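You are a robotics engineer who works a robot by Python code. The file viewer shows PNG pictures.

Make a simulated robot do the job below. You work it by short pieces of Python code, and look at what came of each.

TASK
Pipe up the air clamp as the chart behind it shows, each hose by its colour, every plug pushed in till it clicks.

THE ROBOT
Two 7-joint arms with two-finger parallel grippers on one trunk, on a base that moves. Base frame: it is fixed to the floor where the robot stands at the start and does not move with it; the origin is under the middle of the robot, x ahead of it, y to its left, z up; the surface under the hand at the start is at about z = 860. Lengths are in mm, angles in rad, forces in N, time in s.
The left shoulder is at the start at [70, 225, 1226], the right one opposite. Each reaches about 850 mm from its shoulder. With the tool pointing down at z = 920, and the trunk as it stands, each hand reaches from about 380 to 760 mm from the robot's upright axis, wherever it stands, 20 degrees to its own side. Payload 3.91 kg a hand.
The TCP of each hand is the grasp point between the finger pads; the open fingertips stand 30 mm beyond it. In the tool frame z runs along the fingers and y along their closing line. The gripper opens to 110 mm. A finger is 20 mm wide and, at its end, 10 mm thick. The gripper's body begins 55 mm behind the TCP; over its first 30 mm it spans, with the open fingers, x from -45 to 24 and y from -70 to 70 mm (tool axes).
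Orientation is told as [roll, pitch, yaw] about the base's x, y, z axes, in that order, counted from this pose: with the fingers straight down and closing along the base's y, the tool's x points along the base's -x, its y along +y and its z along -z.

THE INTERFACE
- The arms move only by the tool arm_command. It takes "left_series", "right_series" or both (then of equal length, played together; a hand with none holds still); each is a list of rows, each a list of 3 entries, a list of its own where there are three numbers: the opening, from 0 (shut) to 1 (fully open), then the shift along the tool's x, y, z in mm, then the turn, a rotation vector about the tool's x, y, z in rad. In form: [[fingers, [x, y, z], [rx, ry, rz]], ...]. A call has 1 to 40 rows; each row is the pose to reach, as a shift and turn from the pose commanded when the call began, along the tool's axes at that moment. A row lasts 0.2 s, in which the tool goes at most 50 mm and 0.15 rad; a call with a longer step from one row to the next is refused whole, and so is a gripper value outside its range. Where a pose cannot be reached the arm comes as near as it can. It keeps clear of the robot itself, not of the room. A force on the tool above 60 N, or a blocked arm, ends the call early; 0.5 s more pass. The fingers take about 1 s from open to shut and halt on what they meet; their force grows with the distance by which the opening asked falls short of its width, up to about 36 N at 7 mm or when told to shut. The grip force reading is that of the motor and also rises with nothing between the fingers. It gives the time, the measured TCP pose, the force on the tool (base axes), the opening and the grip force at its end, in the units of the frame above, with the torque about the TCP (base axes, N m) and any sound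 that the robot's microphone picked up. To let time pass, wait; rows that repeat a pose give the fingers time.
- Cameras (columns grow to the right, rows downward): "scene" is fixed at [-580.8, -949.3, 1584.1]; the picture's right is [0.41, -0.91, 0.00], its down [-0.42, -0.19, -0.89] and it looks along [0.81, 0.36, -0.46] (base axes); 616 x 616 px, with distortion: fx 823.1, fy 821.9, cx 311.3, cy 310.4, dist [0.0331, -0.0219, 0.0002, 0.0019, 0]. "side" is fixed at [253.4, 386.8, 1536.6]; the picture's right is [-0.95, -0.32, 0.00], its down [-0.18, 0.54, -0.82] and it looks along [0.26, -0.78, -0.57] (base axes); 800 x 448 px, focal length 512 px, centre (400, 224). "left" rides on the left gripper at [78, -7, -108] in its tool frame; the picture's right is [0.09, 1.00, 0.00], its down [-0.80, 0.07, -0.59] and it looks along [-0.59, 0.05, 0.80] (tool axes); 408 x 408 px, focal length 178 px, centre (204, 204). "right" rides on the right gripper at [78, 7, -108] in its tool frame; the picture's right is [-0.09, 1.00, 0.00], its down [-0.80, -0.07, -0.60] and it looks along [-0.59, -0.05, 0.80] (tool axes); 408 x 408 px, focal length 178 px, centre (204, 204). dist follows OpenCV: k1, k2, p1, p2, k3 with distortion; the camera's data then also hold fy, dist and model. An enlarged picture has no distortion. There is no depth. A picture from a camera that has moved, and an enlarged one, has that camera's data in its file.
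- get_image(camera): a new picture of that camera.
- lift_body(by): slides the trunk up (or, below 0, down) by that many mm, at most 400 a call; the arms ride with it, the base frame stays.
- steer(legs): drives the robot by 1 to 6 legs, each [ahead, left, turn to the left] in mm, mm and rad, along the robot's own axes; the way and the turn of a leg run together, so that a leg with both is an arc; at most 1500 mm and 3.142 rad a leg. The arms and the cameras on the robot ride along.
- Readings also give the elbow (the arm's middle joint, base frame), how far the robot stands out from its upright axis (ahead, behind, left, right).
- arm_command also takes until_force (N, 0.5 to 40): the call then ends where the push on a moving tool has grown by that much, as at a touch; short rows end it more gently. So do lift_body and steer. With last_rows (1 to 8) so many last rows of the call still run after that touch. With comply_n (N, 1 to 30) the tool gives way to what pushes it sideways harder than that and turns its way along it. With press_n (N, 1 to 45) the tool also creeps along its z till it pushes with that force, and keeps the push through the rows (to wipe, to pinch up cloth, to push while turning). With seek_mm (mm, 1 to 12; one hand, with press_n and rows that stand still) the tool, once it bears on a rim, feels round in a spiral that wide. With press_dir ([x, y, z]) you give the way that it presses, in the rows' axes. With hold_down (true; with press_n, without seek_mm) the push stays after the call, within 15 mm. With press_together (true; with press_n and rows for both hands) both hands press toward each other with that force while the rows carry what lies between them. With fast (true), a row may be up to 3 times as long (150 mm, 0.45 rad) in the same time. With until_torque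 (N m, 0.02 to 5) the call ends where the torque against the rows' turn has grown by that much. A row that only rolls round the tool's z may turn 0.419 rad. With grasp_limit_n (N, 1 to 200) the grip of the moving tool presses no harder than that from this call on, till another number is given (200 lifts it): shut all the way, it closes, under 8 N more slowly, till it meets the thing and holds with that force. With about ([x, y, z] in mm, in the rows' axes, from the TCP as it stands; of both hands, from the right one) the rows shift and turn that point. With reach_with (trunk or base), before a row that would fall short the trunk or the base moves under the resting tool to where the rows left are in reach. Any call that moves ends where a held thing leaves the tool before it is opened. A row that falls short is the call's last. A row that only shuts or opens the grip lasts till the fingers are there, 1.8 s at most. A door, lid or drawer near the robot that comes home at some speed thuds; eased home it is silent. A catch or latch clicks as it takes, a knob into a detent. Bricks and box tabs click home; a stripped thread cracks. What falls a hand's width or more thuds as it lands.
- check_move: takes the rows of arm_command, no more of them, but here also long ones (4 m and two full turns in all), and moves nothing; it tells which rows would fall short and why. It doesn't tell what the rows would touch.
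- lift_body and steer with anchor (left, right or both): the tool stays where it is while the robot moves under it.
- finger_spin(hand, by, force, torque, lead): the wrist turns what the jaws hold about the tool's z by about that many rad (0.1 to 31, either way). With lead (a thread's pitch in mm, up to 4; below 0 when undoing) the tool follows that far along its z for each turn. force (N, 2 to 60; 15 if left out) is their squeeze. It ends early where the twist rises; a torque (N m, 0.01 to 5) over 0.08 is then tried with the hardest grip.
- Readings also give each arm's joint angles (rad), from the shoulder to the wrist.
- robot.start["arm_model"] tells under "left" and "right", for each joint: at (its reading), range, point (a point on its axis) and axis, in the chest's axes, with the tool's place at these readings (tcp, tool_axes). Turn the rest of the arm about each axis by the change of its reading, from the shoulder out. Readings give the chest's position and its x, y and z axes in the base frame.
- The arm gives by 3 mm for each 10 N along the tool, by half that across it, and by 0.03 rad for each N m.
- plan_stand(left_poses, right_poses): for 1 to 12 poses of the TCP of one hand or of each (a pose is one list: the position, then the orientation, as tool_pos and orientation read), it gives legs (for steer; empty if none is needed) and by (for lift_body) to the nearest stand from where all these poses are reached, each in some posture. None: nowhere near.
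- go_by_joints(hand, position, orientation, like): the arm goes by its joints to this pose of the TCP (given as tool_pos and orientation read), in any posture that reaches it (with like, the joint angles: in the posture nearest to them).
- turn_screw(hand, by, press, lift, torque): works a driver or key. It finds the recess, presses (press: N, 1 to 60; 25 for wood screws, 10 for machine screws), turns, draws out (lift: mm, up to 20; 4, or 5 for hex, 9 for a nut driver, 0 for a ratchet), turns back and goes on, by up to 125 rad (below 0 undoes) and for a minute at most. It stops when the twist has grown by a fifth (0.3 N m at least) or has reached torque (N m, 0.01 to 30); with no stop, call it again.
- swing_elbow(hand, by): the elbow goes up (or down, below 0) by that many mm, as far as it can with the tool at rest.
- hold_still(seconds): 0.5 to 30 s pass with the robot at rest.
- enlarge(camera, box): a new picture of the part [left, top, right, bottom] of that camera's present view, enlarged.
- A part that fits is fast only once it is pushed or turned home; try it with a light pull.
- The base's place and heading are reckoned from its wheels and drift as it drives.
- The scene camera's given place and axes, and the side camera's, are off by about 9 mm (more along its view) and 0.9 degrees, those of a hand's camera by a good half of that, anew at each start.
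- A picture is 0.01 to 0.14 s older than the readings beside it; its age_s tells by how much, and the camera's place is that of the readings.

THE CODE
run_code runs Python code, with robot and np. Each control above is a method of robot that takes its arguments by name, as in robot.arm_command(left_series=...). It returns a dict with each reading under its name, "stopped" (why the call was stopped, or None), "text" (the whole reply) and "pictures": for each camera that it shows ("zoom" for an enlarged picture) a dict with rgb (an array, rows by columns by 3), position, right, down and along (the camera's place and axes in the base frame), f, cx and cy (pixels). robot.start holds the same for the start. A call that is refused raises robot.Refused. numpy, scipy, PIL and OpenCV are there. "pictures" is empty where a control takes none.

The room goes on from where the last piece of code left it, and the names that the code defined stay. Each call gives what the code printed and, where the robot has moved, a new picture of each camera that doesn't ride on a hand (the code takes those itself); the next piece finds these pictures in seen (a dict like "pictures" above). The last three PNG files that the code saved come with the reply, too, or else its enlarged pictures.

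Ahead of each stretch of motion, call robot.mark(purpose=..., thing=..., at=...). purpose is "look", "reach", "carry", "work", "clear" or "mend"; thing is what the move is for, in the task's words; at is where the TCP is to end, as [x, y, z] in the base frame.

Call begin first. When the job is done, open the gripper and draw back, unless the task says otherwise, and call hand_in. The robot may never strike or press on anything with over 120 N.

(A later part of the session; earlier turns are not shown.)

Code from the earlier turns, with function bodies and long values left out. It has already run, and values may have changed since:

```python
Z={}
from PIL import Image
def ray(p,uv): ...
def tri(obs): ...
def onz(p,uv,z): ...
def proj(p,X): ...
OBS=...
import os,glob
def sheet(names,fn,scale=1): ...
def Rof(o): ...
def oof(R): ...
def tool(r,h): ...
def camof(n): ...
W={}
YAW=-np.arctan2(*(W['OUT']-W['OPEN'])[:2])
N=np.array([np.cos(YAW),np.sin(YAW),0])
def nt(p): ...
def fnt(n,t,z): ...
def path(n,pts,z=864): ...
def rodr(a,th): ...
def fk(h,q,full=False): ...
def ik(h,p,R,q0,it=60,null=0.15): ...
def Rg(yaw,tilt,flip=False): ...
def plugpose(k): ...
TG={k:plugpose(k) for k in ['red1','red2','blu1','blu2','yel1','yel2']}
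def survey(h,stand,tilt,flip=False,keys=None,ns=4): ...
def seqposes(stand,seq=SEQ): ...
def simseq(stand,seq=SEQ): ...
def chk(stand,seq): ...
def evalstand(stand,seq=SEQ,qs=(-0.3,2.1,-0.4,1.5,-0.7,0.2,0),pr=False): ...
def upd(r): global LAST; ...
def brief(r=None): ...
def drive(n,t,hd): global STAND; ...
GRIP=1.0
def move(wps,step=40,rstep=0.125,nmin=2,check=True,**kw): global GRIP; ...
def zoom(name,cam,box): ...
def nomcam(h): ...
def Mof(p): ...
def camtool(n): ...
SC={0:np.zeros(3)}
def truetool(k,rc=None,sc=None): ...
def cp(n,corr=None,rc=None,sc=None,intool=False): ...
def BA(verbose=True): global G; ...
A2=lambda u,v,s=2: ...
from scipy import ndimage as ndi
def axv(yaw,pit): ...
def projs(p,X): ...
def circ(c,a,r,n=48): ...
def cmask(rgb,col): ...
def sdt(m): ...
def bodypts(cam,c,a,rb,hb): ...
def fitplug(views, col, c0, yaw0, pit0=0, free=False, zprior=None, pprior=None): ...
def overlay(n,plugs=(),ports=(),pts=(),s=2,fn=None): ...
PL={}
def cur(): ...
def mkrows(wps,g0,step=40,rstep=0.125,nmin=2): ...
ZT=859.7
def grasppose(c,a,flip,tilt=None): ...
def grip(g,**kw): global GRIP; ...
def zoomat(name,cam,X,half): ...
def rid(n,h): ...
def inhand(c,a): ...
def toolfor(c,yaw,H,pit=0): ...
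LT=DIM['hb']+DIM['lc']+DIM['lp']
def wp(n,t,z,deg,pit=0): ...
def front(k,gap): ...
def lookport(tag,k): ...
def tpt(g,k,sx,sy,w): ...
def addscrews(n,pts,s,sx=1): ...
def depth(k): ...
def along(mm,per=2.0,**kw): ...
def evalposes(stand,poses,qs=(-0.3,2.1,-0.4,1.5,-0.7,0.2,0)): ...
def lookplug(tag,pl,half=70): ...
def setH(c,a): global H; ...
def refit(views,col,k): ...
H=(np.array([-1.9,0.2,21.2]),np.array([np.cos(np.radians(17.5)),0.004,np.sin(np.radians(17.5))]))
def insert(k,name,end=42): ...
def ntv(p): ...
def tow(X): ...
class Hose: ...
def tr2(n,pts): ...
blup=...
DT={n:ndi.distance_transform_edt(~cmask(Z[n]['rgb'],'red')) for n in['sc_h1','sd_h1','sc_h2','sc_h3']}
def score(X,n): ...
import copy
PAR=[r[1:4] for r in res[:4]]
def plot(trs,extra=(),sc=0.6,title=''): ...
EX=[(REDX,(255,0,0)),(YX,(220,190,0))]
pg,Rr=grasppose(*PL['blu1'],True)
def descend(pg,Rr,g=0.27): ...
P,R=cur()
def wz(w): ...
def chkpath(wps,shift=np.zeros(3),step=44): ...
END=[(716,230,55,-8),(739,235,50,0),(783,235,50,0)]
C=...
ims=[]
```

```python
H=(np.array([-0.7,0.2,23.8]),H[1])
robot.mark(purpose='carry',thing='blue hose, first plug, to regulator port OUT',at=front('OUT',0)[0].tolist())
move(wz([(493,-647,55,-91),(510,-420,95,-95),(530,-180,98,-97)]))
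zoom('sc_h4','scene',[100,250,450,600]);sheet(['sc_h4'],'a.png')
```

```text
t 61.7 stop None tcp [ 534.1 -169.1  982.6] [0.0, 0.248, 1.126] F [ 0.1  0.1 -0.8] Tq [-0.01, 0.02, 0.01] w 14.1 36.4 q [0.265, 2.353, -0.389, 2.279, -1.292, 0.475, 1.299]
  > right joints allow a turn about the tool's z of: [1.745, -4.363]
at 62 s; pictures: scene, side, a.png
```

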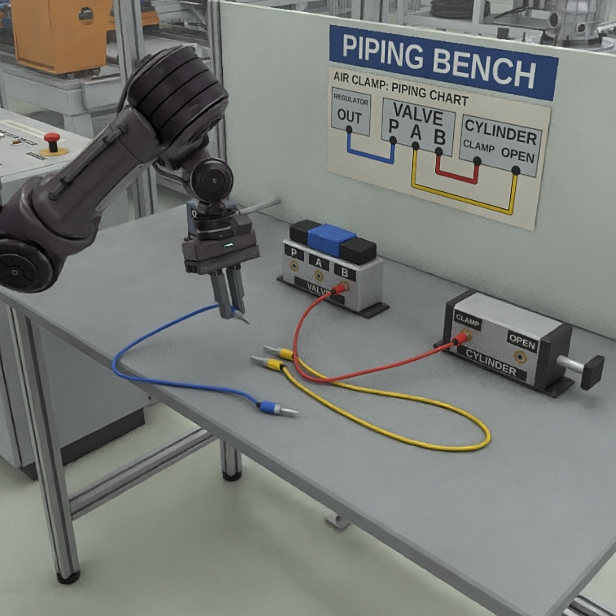

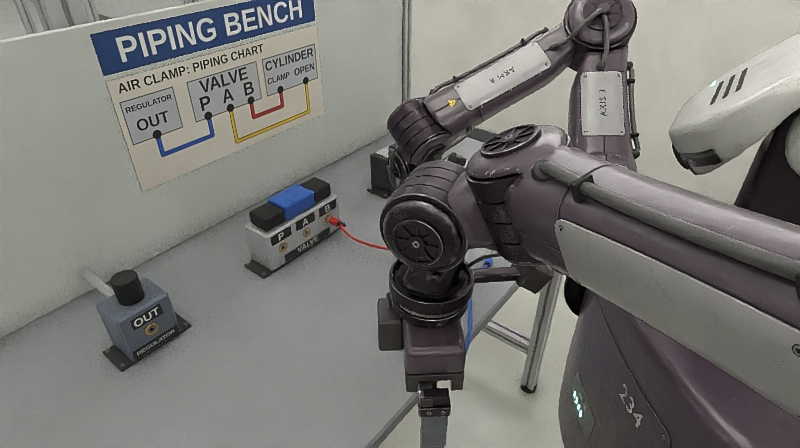

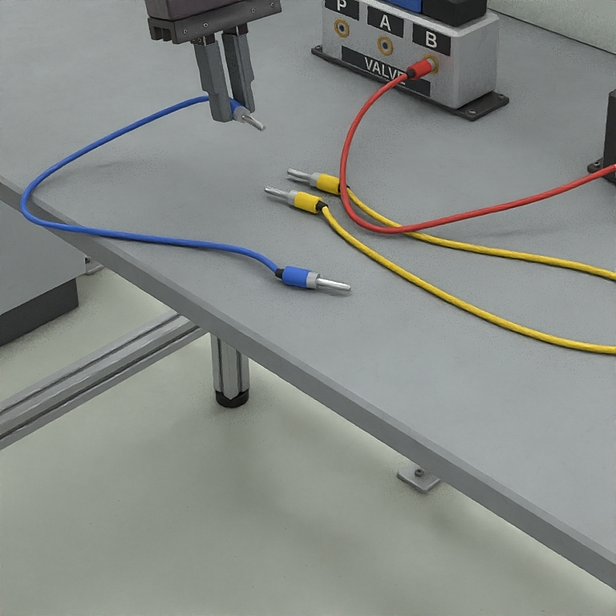

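```python
print(nt(onz(cp('sc_h4'),(296,276),867)),nt(onz(cp('sc_h4'),(349,287),865)),nt(onz(cp('sc_h4'),(30,218),864)))
DT['sc_h4']=ndi.distance_transform_edt(~cmask(Z['sc_h4']['rgb'],'blue'))
w1=[(492,-652,7,-91),(493,-647,55,-91),(510,-420,95,-95),(530,-180,98,-97)]
res=[]
for Lg in [125,140,160,180,200]:
  for w_ in [50,100,200,350]:
    for mu in [0.3,0.5,0.8,1.2]:
        h=Hose(blup,-90.5,-90.3,Lg,w_,mu);tr=h.run(w1,8);res.append((score(tr[-1],'sc_h4'),Lg,w_,mu,h.free(),tr[-1][:,0].min().round(),h))
res.sort(key=lambda r:r[0])
for r in res[:6]: print(r[:-1])
s0=w1[-1]
C={'a':[[s0,(550,10,98,-97)],[(550,10,98,-97),(650,170,80,-55)]+END],
'b':[[s0,(590,10,98,-97)],[(590,10,98,-97),(680,160,80,-60)]+END],
'c':[[s0,(660,-50,90,-85)],[(660,-50,90,-85),(680,140,90,-85)],[(680,140,90,-85)]+END],
'd':[[s0,(640,-80,90,-80),(700,10,70,-35),(719,45,50,0)],[(719,45,50,0),(739,235,50,0)],END[1:]]}
ims=[]
for k,legs in C.items():
    trs=[]
    for r in res[:4]:
        h=copy.deepcopy(r[-1]);trs.append(np.vstack([h.run(w,8) for w in legs]));print(k,h.free(),trs[-1][:,:,0].min().round(),trs[-1][:,-2,0].min().round())
    ims.append(plot(trs,EX,title=k))
Image.fromarray(np.vstack([np.hstack(ims[:2]),np.hstack(ims[2:])])).save('c.png')
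overlay('sc_h4',pts=tow(res[0][-1].X),s=1.3,fn='a.png');
```

```text
[ 477.4 -316.2  867. ] [ 499.2 -358.2  865. ] [376.3 -70.6 864. ]
(np.float64(3.1), 160, 350, 0.5, array([ 487., -323.,    1.,  -70.]), np.float64(392.0))
(np.float64(4.2), 125, 200, 0.3, array([ 494., -321.,    3.,  -68.]), np.float64(393.0))
(np.float64(4.8), 140, 350, 0.3, array([ 487., -305.,    1.,  -71.]), np.float64(402.0))
(np.float64(4.9), 180, 350, 0.8, array([ 491., -347.,    1.,  -69.]), np.float64(388.0))
(np.float64(6.8), 140, 200, 0.5, array([ 497., -351.,    3.,  -68.]), np.float64(386.0))
(np.float64(8.7), 160, 200, 0.8, array([ 505., -361.,    3.,  -68.]), np.float64(395.0))
a [504. -50.   1. -86.] 387.0 487.0
a [512. -60.   3. -84.] 384.0 494.0
a [507. -34.   1. -85.] 400.0 487.0
a [505. -65.   1. -86.] 377.0 490.0
b [523. -52.   1. -82.] 392.0 487.0
b [531. -65.   3. -80.] 391.0 494.0
b [527. -34.   1. -80.] 402.0 487.0
b [524. -68.   1. -82.] 385.0 491.0
c [556.  -9.   1. -72.] 392.0 487.0
c [569. -21.   3. -69.] 392.0 494.0
c [561.  15.   1. -70.] 402.0 487.0
c [554. -34.   1. -73.] 387.0 491.0
d [ 546. -112.    1.  -83.] 392.0 487.0
d [ 560. -116.    3.  -80.] 392.0 494.0
d [ 547. -102.    1.  -82.] 402.0 487.0
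d [ 547. -123.    1.  -84.] 387.0 491.0
at 62 s; pictures: c.png, a.png
```

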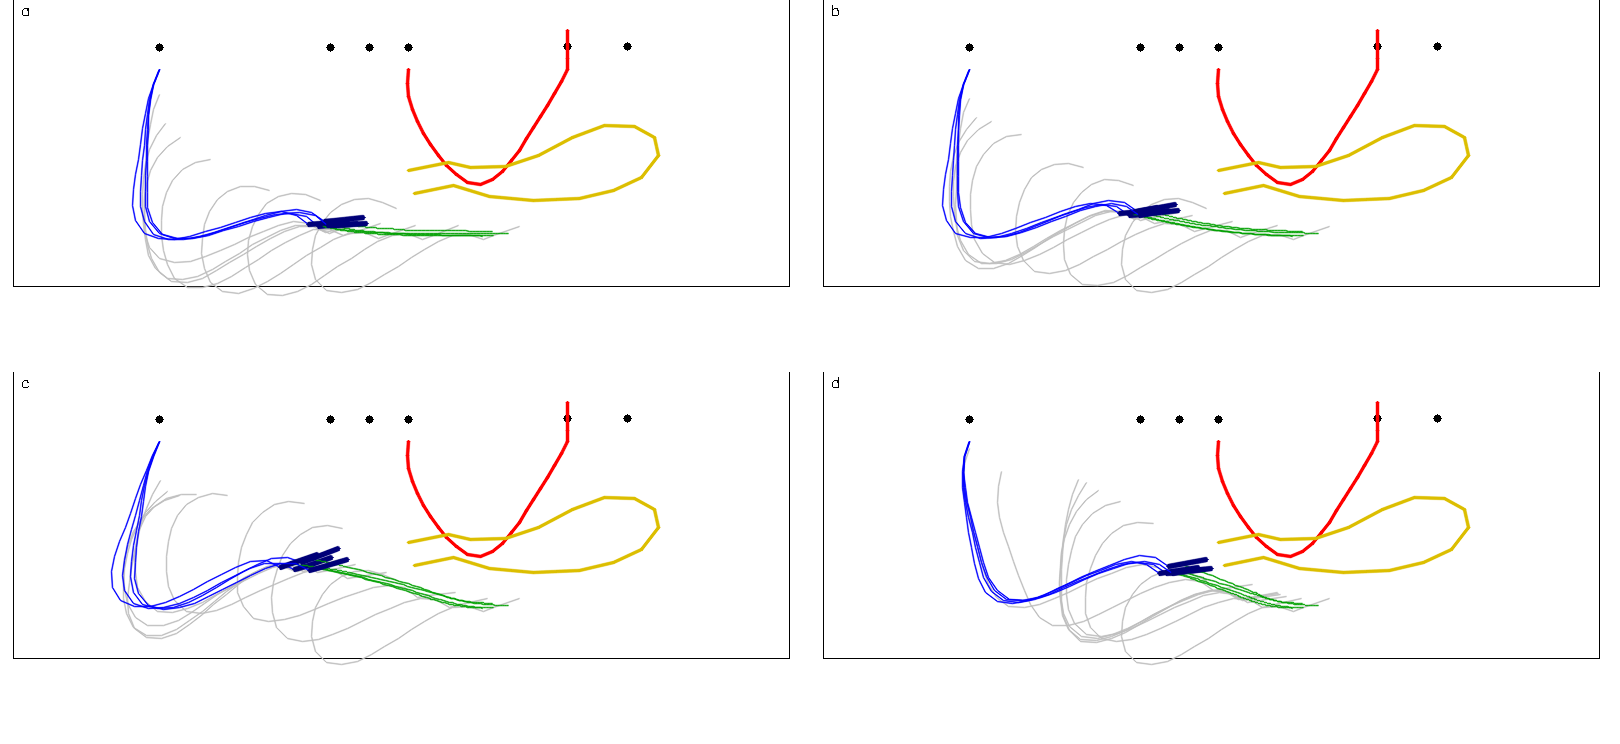

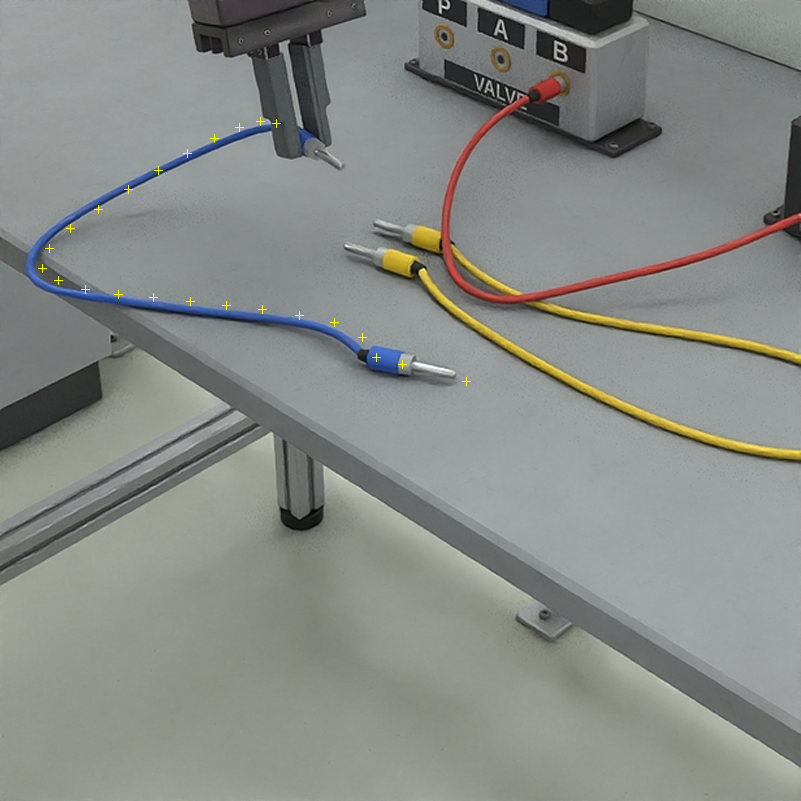

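```python
PAR=[r[1:4] for r in res[:2]]+PAR[:1]+[res[4][1:4]]
chkpath(wz([(655,-50,90,-83)]+[tuple(np.array(w)-[25,195,0,0]) for w in END+[(795,235,50,0)]]))
move(wz([(655,-50,90,-83)]))
drive(65,195,0.38);brief()
move(wz([(714,228,56,-9)])+[front('OUT',14)])
lookport('O1','OUT')
```

```text
19 every row is in reach
t 64.1 stop None tcp [654.3 -38.9 971.7] [0.002, 0.247, 1.373] F [ 0.7 -0.3 -0.7] Tq [0.0, 0.01, 0.03] w 14.1 35.9 q [-0.485, 2.431, 0.185, 1.77, -1.218, 0.546, 1.145]
  > right joints allow a turn about the tool's z of: [1.92, -4.189]
[130.0, 162.7, 0.391]
t 66.3 stop None tcp [683.9 155.5 971.3] [-0.002, 0.246, 1.376] F [0.2 0.2 0. ] Tq [0.01, 0.0, -0.04] w 14.1 35.5 q [-0.482, 2.429, 0.185, 1.775, -1.216, 0.539, 1.15]
t 70.2 stop None tcp [734.3 243.1 932. ] [-0.007, 0.247, 2.818] F [ 0.7 -0.8 -0.7] Tq [0.04, -0.02, 0.03] w 14.1 36.2 q [-0.658, 2.356, 0.344, 1.712, -0.963, 0.276, -0.145]
  > right joints allow a turn about the tool's z of: [3.316, -2.967]
at 70 s; pictures: scene, side, a.png, b.png
```

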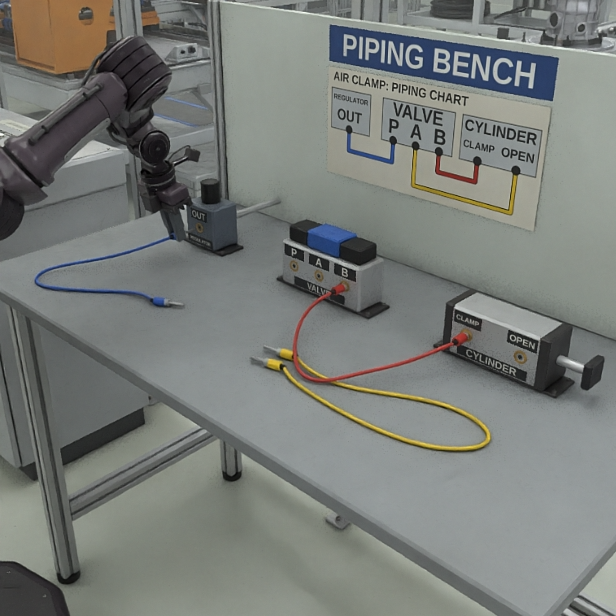

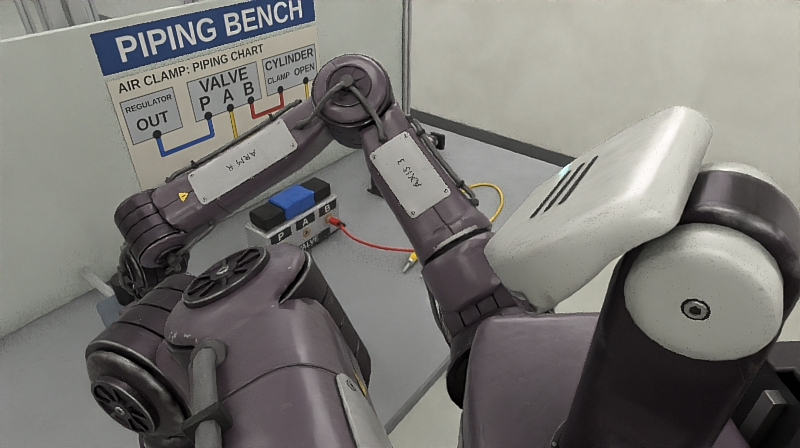

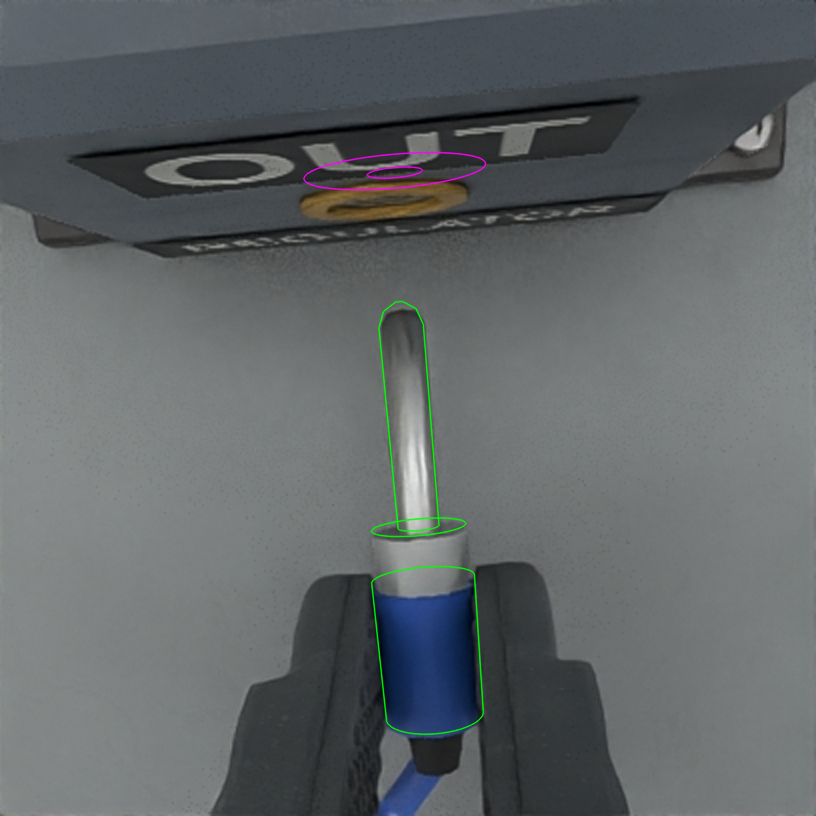

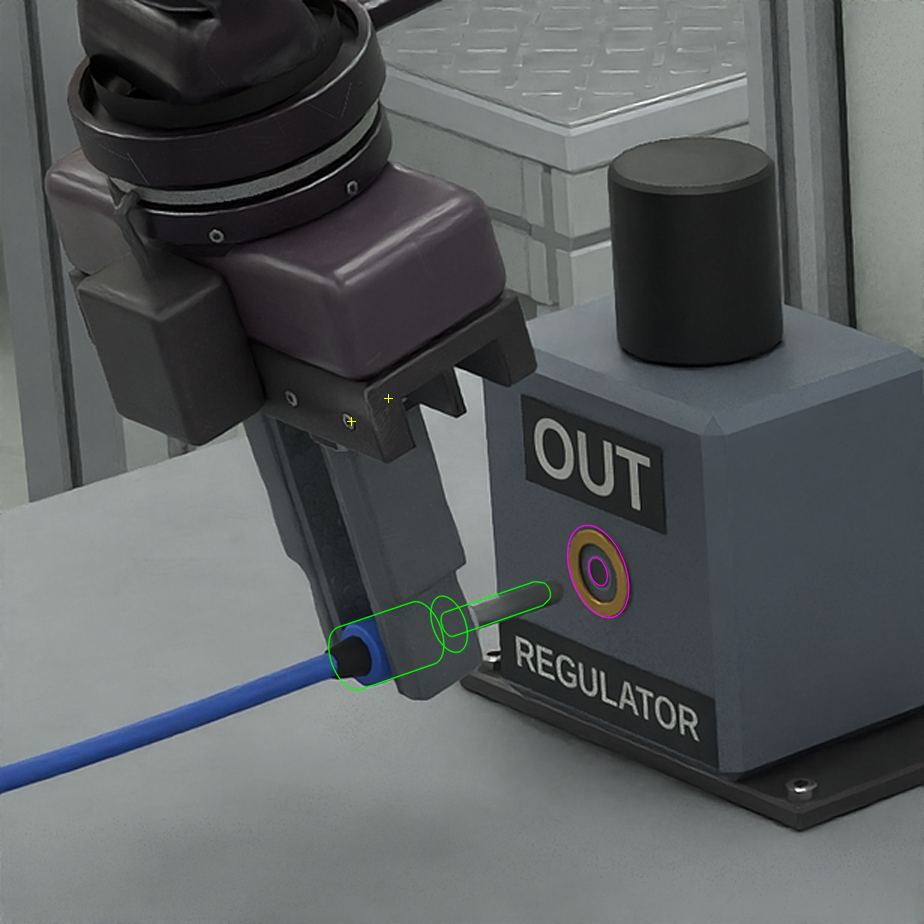

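```python
addscrews('sc_O1',[(348.5,421.5),(291.5,398.5),None,None],1.5,-1)
OBS['OUT']+=[('r_O1',A2(384.5,201.5)),('sc_O1',A2(598,571.5,1.5))];OBS['r_s2'].append(('r_O1',A2(757,130)))
BA(False);print(SC)
c,a=refit([('r_O1',A2(402,331)),('sc_O1',A2(551,591,1.5))],'blue','OUT')
P,R=cur();overlay('sc_O1',[(P+R@H[0],R@H[1])],['OUT'],s=1.5,fn='a.png');overlay('r_O1',[(P+R@H[0],R@H[1])],['OUT'],fn='b.png')
Pk,Rk=truetool(rid('sc_r3','right'));Pe,Re=front('OUT',-31)
for uv in [(90,286),(157,212)]:
    o,d=ray(cp('sc_r3'),A2(*uv,1.5));o=Rk.T@(o-Pk);d=Rk.T@d;x=o+d*(-8-o[1])/d[1];print(x,nt(Pe+Re@x))
```

```text
{0: array([0., 0., 0.]), 1: array([-0.346, -0.932, -0.005]), 2: array([-0.748, -0.292, -0.008]), 3: array([-1.762,  0.901, -0.012]), 4: array([ 0.51 , -1.635, -0.012])}
plug [740.  234.8 909.3] yaw -0.8 pitch 0.1 [] cost 87.5
in hand [-1.29  -0.267 23.644] [0.97  0.014 0.244] 14.146191311116592
tip-port fit [-12.5  -0.9  -0.3] model [-11.9  -0.7  -0.4]
tri [-12.3  -0.8  -0.4] [0.1, 0.1]
[  93.01   -8.   -112.72] [ 840.9  243.2 1065.1]
[  74.315   -8.    -122.806] [ 820.3  243.2 1070.3]
at 70 s; pictures: a.png, b.png
```

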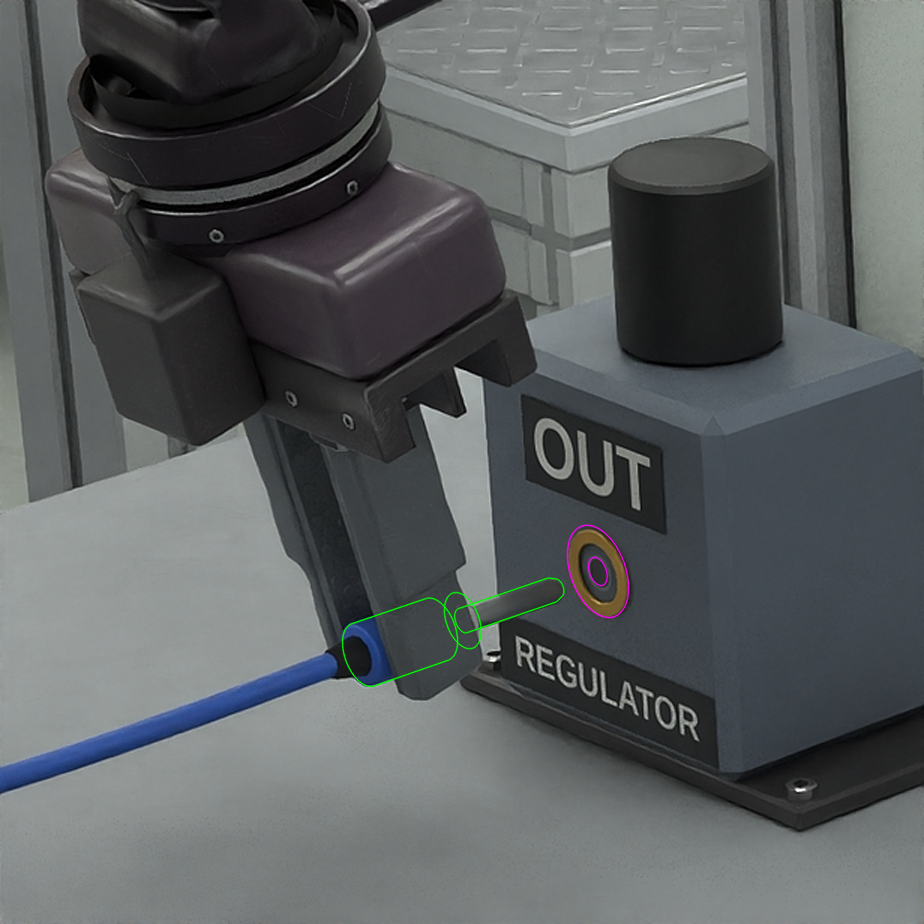

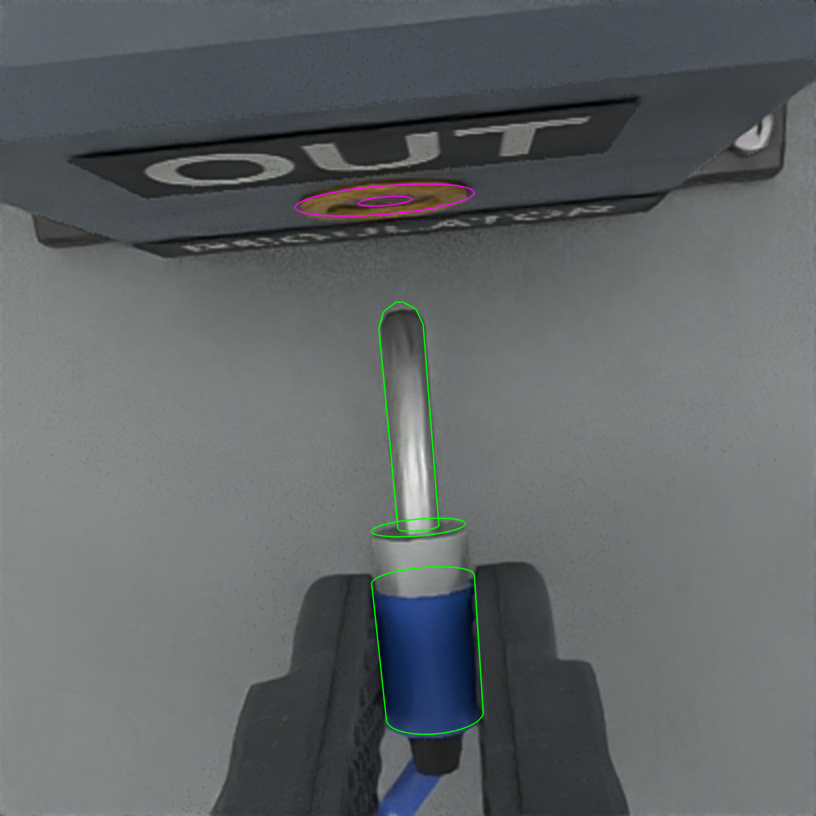

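```python
H=(np.array([-1.3,0.3,23.65]),H[1])
def seat(k,name,end=42):
    r=insert(k,name,end)
    if 'snap' in r['text'] or 'click' in r['text']:
        f=-np.array(r['right_contact_force'])@N
        along(-(f+7)*0.5,4);depth(k)
seat('OUT','blue plug',43)
zoom('sc_bb','scene',[120,250,223,353]);sheet(['sc_bb'],'a.png',1.5)
```

```text
t 73.4 stop None tcp [777.5 245.3 934.5] [0.018, 0.224, 2.822] F [-24.6  -3.2  -1. ] Tq [0.0, 0.32, -0.02] w 14.1 35.9 q [-0.81, 2.405, 0.401, 1.457, -0.977, 0.38, -0.271]
  > right joints allow a turn about the tool's z of: [3.491, -2.793]
  > heard: snap
tip-port [30.7 -0.7 -0.6]
t 74.4 stop None tcp [776.9 243.6 933.2] [0.009, 0.25, 2.817] F [ 6.2 -1.3 -0.8] Tq [-0.03, -0.1, -0.07] w 14.1 35.9 q [-0.773, 2.384, 0.4, 1.52, -0.979, 0.325, -0.243]
  > right joints allow a turn about the tool's z of: [3.491, -2.793]
tip-port [30.8 -0.2 -0.4]
at 74 s; pictures: scene, side, a.png
```

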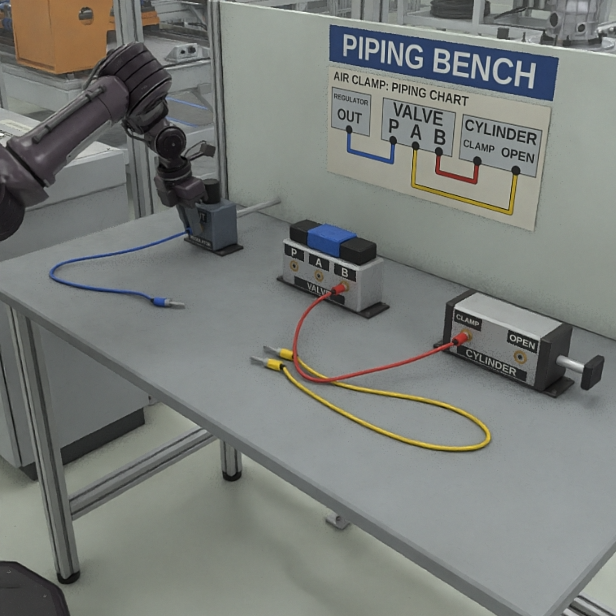

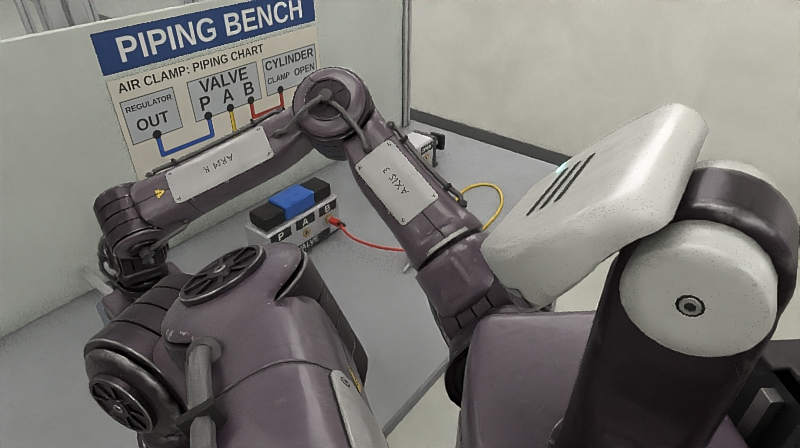

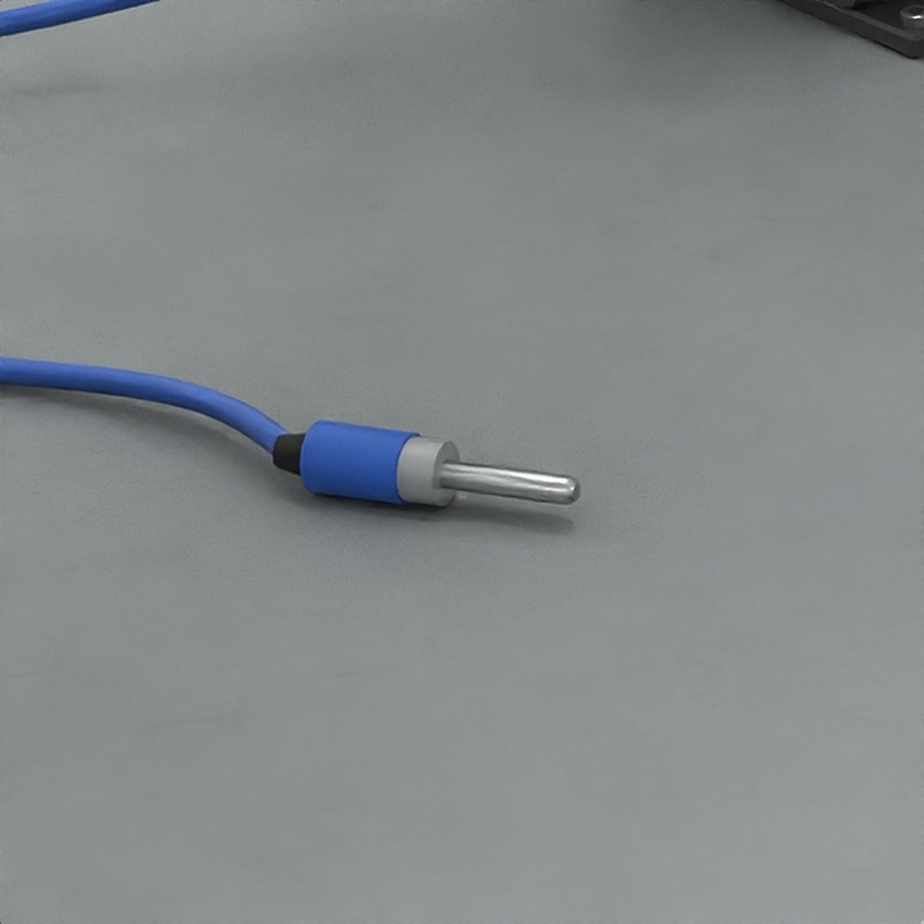

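```python
c0=onz(cp('sc_bb'),A2(362,462,1.5),867.2)
PL['blu2']=fitplug([('sc_bb',A2(566,490,1.5))],'blue',c0,YAW-np.radians(62),0,zprior=867.2,pprior=0)
pg,Rr=grasppose(*PL['blu2'],True,np.radians(12))
P,R=cur()
chkpath([(P-40*R[:,2]-8*N,R),(fnt(660,130,985),Rg(YAW-np.radians(30),0.23,True)),(pg+[0,0,35],Rr),(pg,Rr),(pg+[0,0,40],Rr),front('P',10),front('P',-42)])
robot.mark(purpose='clear',thing='blue plug in regulator port OUT',at=(P-45*R[:,2]).tolist())
grip(0.3)
robot.mark(purpose='reach',thing='blue hose, second plug',at=pg.tolist())
P,R=cur()
move([(P-40*R[:,2]-8*N,R),(fnt(660,130,985),Rg(YAW-np.radians(30),0.23,True)),(pg+[0,0,35],Rr,0.3)])
lookplug('b4',PL['blu2'],65)
```

```text
plug [577.3  80.6 867.2] yaw -61.7 pitch 0.0 [] cost 2.8
29 every row is in reach
t 75.7 stop None tcp [776.2 245.6 933.8] [0.008, 0.247, 2.814] F [-0.8  0.1  0.1] Tq [-0.02, 0.01, -0.03] w 33.0 0.0 q [-0.775, 2.384, 0.4, 1.517, -0.979, 0.328, -0.243]
  > right_mean force: [1.45, -0.55, -0.88]
  > right joints allow a turn about the tool's z of: [3.491, -2.793]
t 79.4 stop None tcp [574.7  89.3 928.4] [-0.002, 0.21, 1.748] F [-0.2  0.3  0. ] Tq [-0.02, -0.07, 0.03] w 33.0 0.0 q [0.031, 2.206, -0.201, 2.328, -1.187, 0.225, 0.946]
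  > right joints allow a turn about the tool's z of: [2.094, -4.014]
at 79 s; pictures: scene, side, a.png, b.png
```

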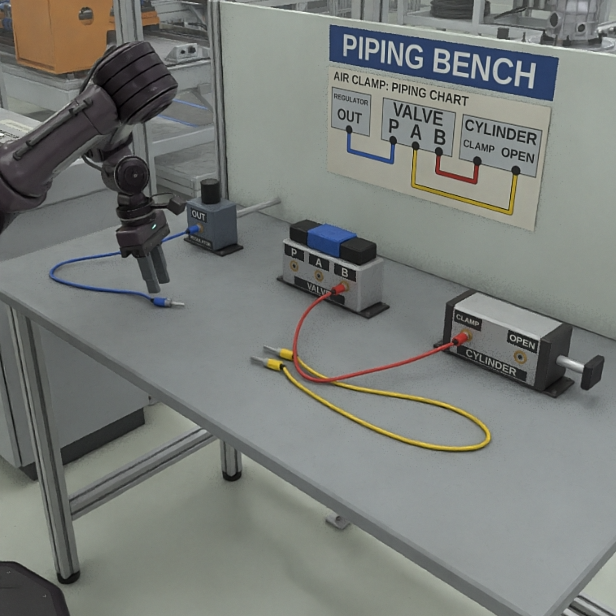

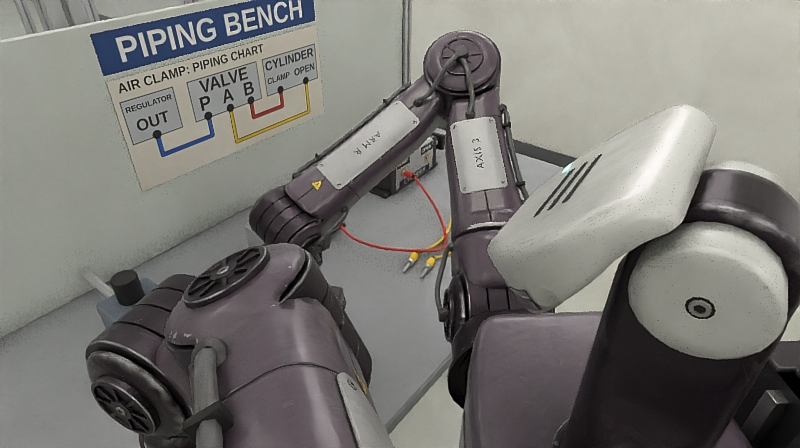

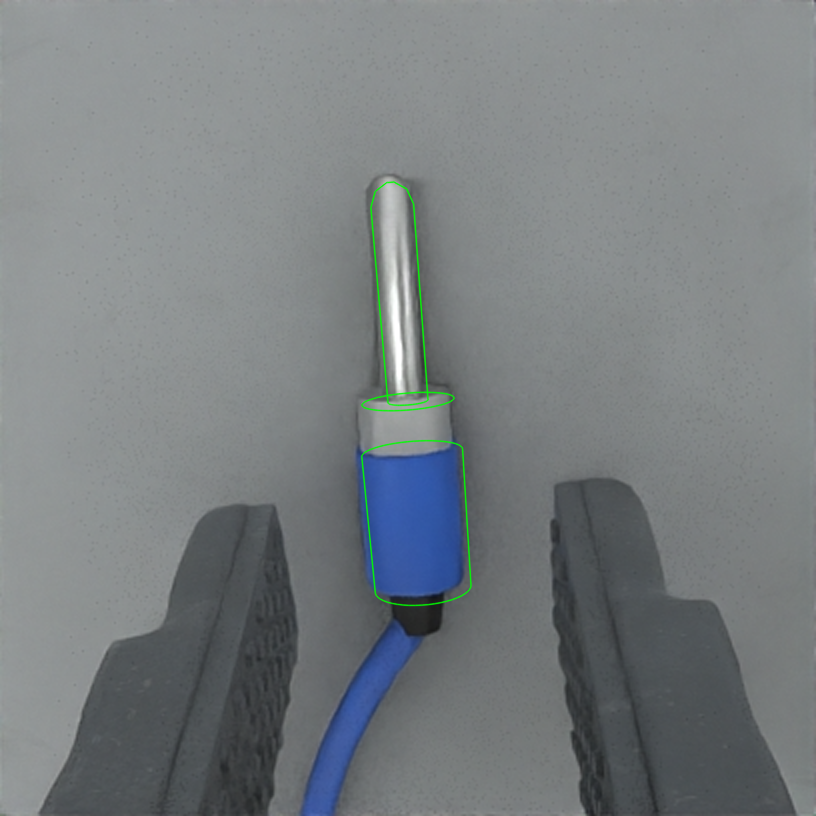

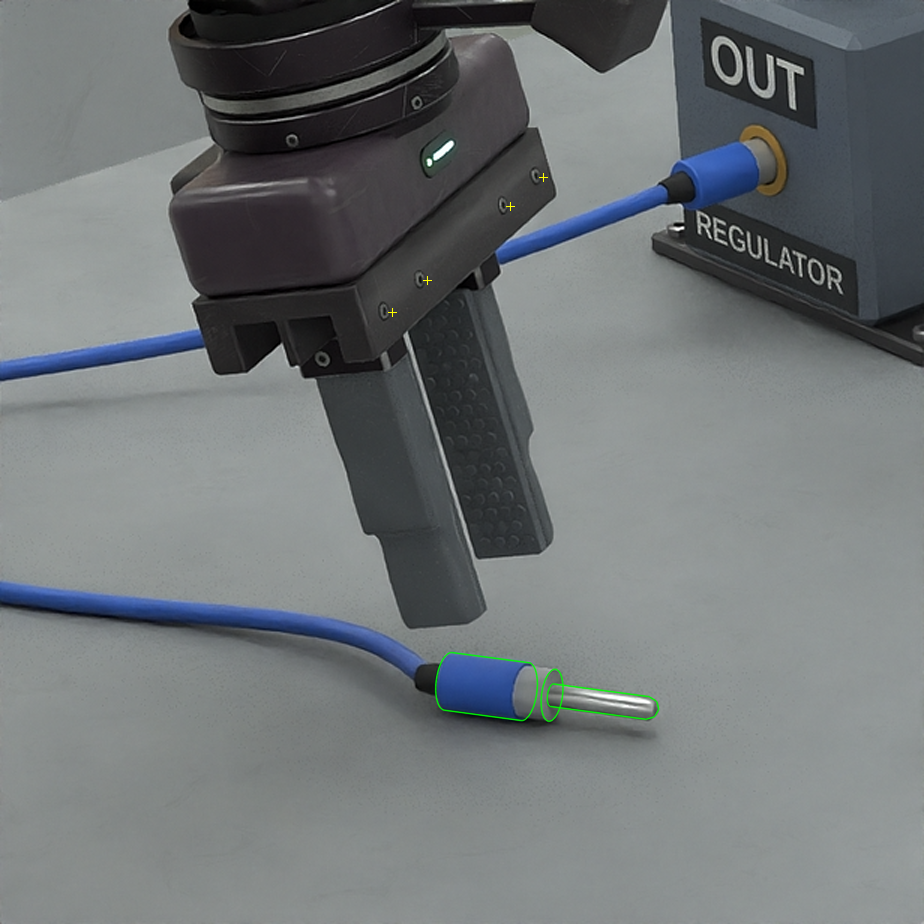

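```python
addscrews('sc_b4',[(384,311),(420,278.5),(503,205.5),(536,176)],1.5)
OBS['blu2btip']=[('r_b4',A2(388,196)),('sc_b4',A2(648,708.5,1.5))]
BA(False)
PL['blu2']=fitplug([('sc_b4',A2(648,708.5,1.5)),('r_b4',A2(388,196))],'blue',PL['blu2'][0],YAW-np.radians(62))
pg,Rr=grasppose(*PL['blu2'],True,np.radians(12));pg=pg+[0,0,0.3]
descend(pg,Rr,0.3)
P,R=cur();print(nt(P),R.T@(PL['blu2'][0]-P))
r=grip(0)
lookplug('b5',PL['blu2'],80);os.replace('a.png','c.png')
setH(*PL['blu2'])
if 13<r['right_grip_width']<15.5:
    robot.mark(purpose='carry',thing='blue hose, second plug, to valve port P',at=front('P',0)[0].tolist())
    move(wz([(582,76,35,-59),(660,-15,58,-28),(716,-48,52,-4)])+[front('P',14)])
    lookport('P1','P')
```

```text
plug [577.3  81.1 866.6] yaw -62.2 pitch 0.4 [] cost 11.3
t 81.5 stop None tcp [575.2  93.1 891.7] [0.001, 0.21, 1.732] F [ 0.1 -1.1  2.7] Tq [-0.02, -0.03, 0.0] w 33.0 0.3 q [-0.115, 2.145, -0.173, 2.299, -1.147, 0.117, 0.983]
  > right joints allow a turn about the tool's z of: [2.094, -4.014]
[573.8  87.1 891.5] [ 1.672 -0.339 25.803]
t 82.3 stop None tcp [574.9  94.  890.8] [0.001, 0.208, 1.732] F [0.4 1.4 2.1] Tq [0.04, -0.02, -0.04] w 14.3 36.4 q [-0.117, 2.145, -0.171, 2.299, -1.147, 0.119, 0.983]
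  > right_mean force: [0.11, 0.08, 3.03]
  > right joints allow a turn about the tool's z of: [2.094, -4.014]
in hand [ 2.552  0.033 25.494] [ 0.98  -0.002  0.199] 11.504287527922854
t 85.0 stop None tcp [733.3 -43.9 933.4] [-0.004, 0.197, 2.825] F [ 0.6 -0.3 -1.1] Tq [0.04, -0.02, -0.02] w 14.3 35.9 q [0.138, 2.253, -0.733, 1.772, -0.744, 0.414, -0.702]
  > right joints allow a turn about the tool's z of: [4.014, -2.618]
at 85 s; pictures: scene, side, c.png, a.png, b.png
```

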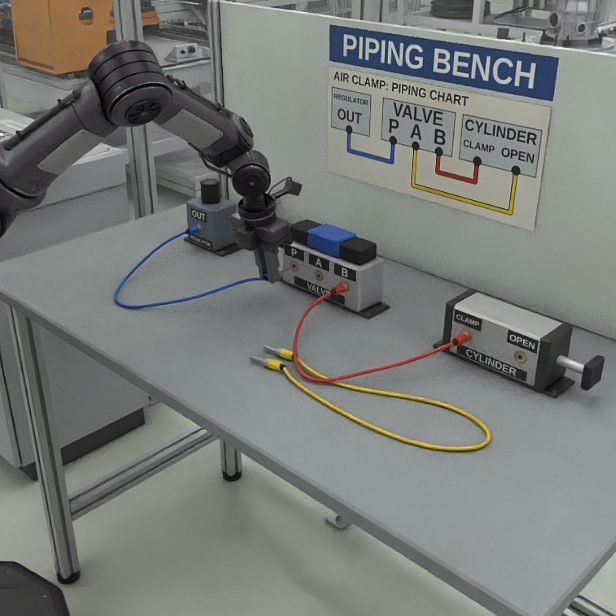

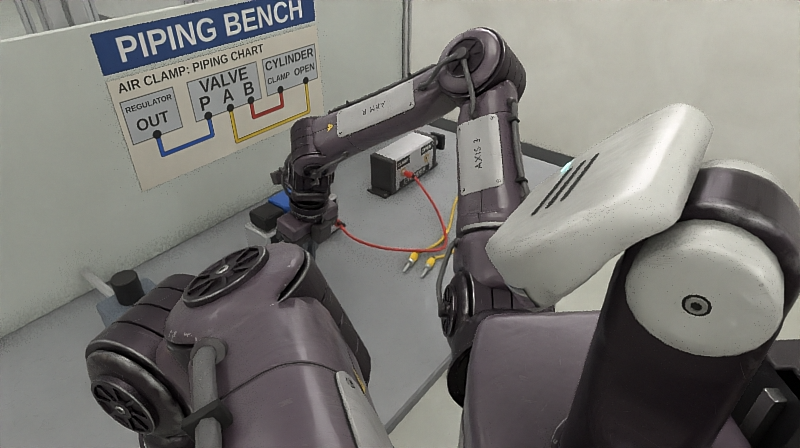

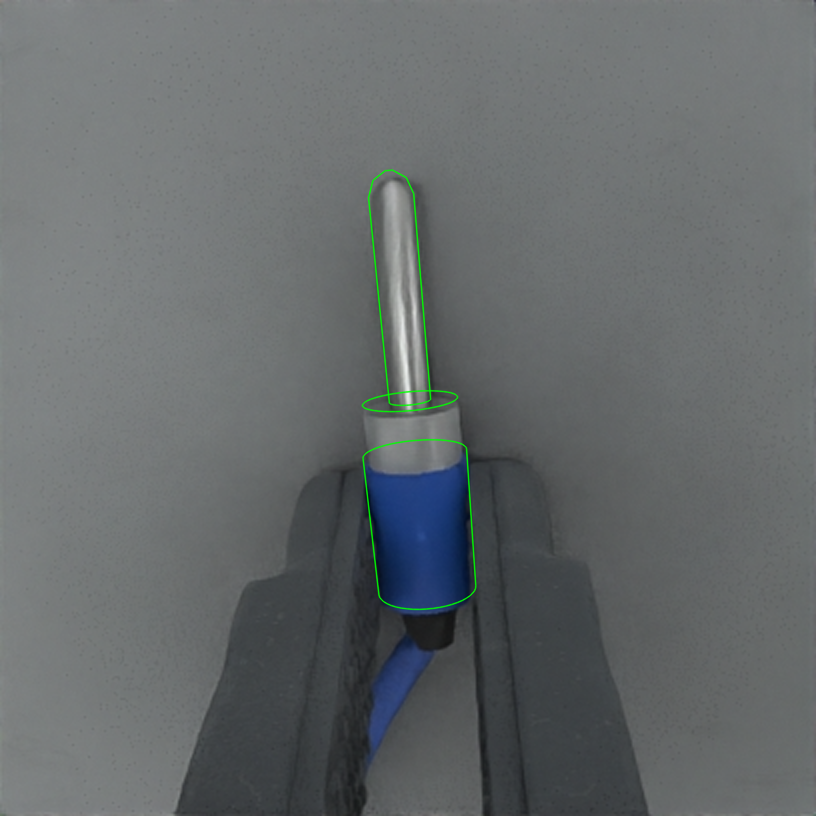

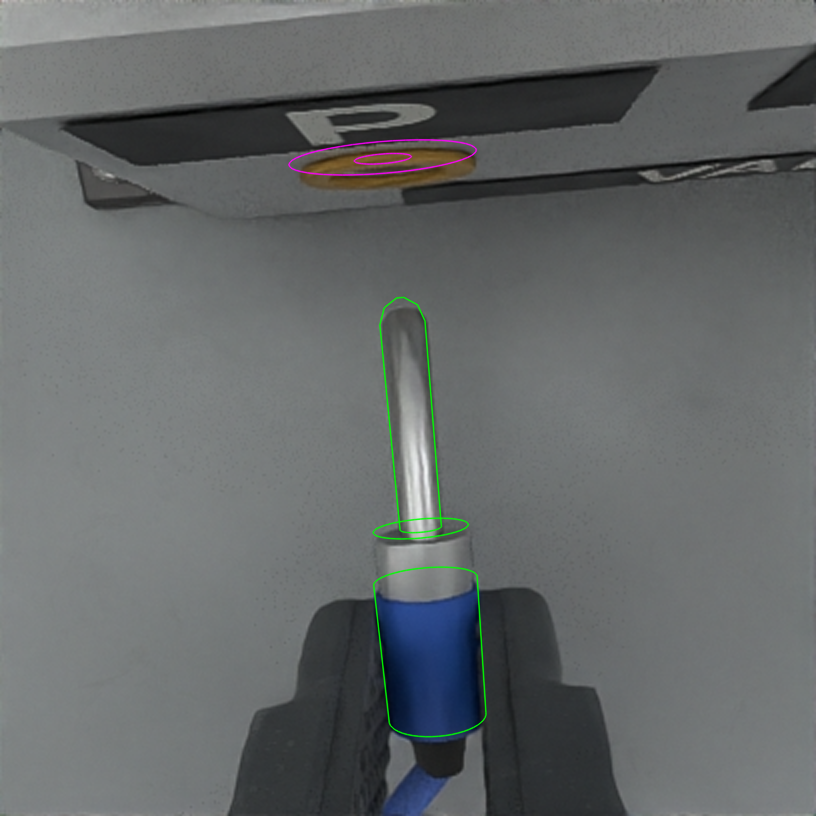

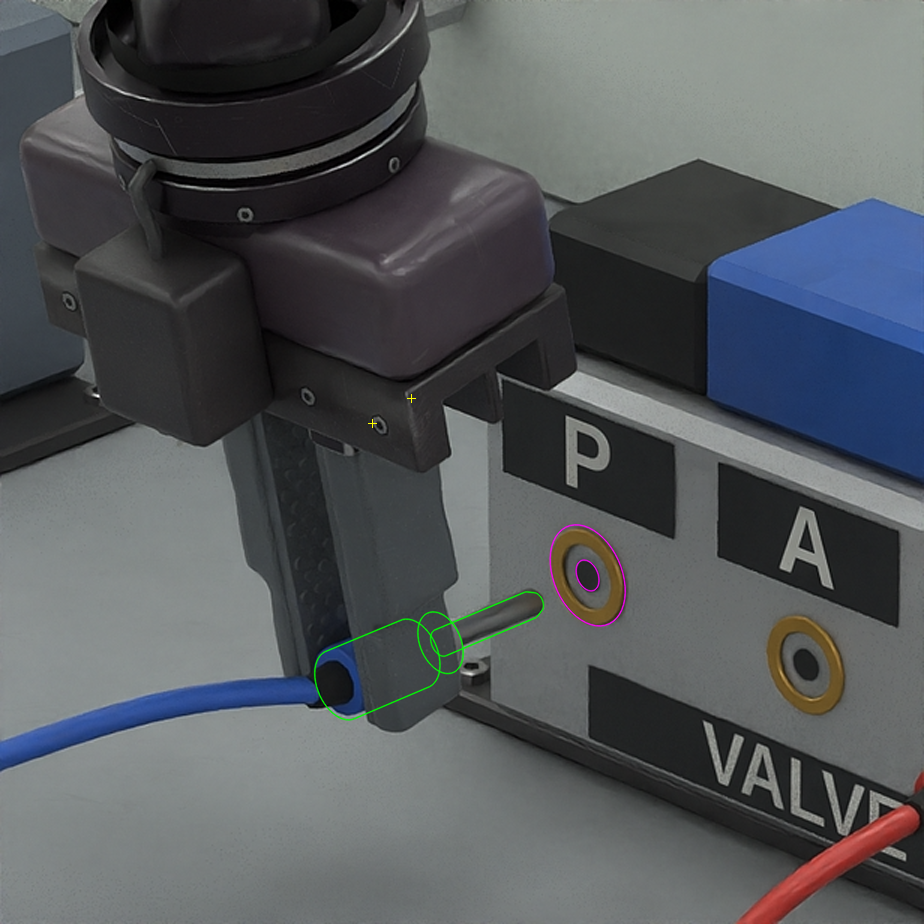

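```python
addscrews('sc_P1',[(380,425.5),(307.5,396),None,(69.5,301)],1.5,-1)
OBS['P']+=[('r_P1',A2(388.5,169.5)),('sc_P1',A2(588.5,575.5,1.5))];OBS['A'].append(('sc_P1',A2(806,664,1.5)))
BA(False)
c,a=refit([('r_P1',A2(404,328)),('sc_P1',A2(531,604.5,1.5))],'blue','P')
setH(c,a);H[0][1]=0.25
if np.abs(nt(c+LT*a-W['P'])[1:]).max()<3: seat('P','blue plug',43)
zoom('sc_y0','scene',[230,300,350,420]);sheet(['sc_y0'],'a.png',1.5)
zoom('sd_y0','side',[340,190,470,300]);sheet(['sd_y0'],'b.png',1.5)
```

```text
plug [737.5 -50.5 909.4] yaw -0.4 pitch -0.8 [] cost 89.2
in hand [ 1.733 -0.205 25.323] [0.978 0.012 0.209] 12.08116912844528
tip-port fit [-15.2  -0.4  -0.8] model [-14.3  -0.1  -0.3]
tri [-14.9  -0.3  -0.9] [0.1, 0.1]
in hand [ 1.733 -0.205 25.323] [0.978 0.012 0.209] 12.08116912844528
t 88.3 stop None tcp [779.7 -40.8 933.7] [0.003, 0.184, 2.816] F [-25.5   1.7   2.9] Tq [0.22, 0.39, 0.07] w 14.3 36.2 q [-0.106, 2.173, -0.531, 1.527, -0.785, 0.492, -0.744]
  > right joints allow a turn about the tool's z of: [4.014, -2.793]
  > heard: snap
tip-port [30.8  0.3 -2. ]
t 89.5 stop None tcp [778.8 -41.3 933.4] [0.002, 0.211, 2.816] F [ 5.5  0.  -1.1] Tq [0.05, 0.1, 0.01] w 14.3 36.0 q [-0.024, 2.187, -0.586, 1.593, -0.77, 0.445, -0.728]
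  > right joints allow a turn about the tool's z of: [4.014, -2.618]
tip-port [30.5 -0.2 -0.9]
at 89 s; pictures: scene, side, a.png, b.png
```

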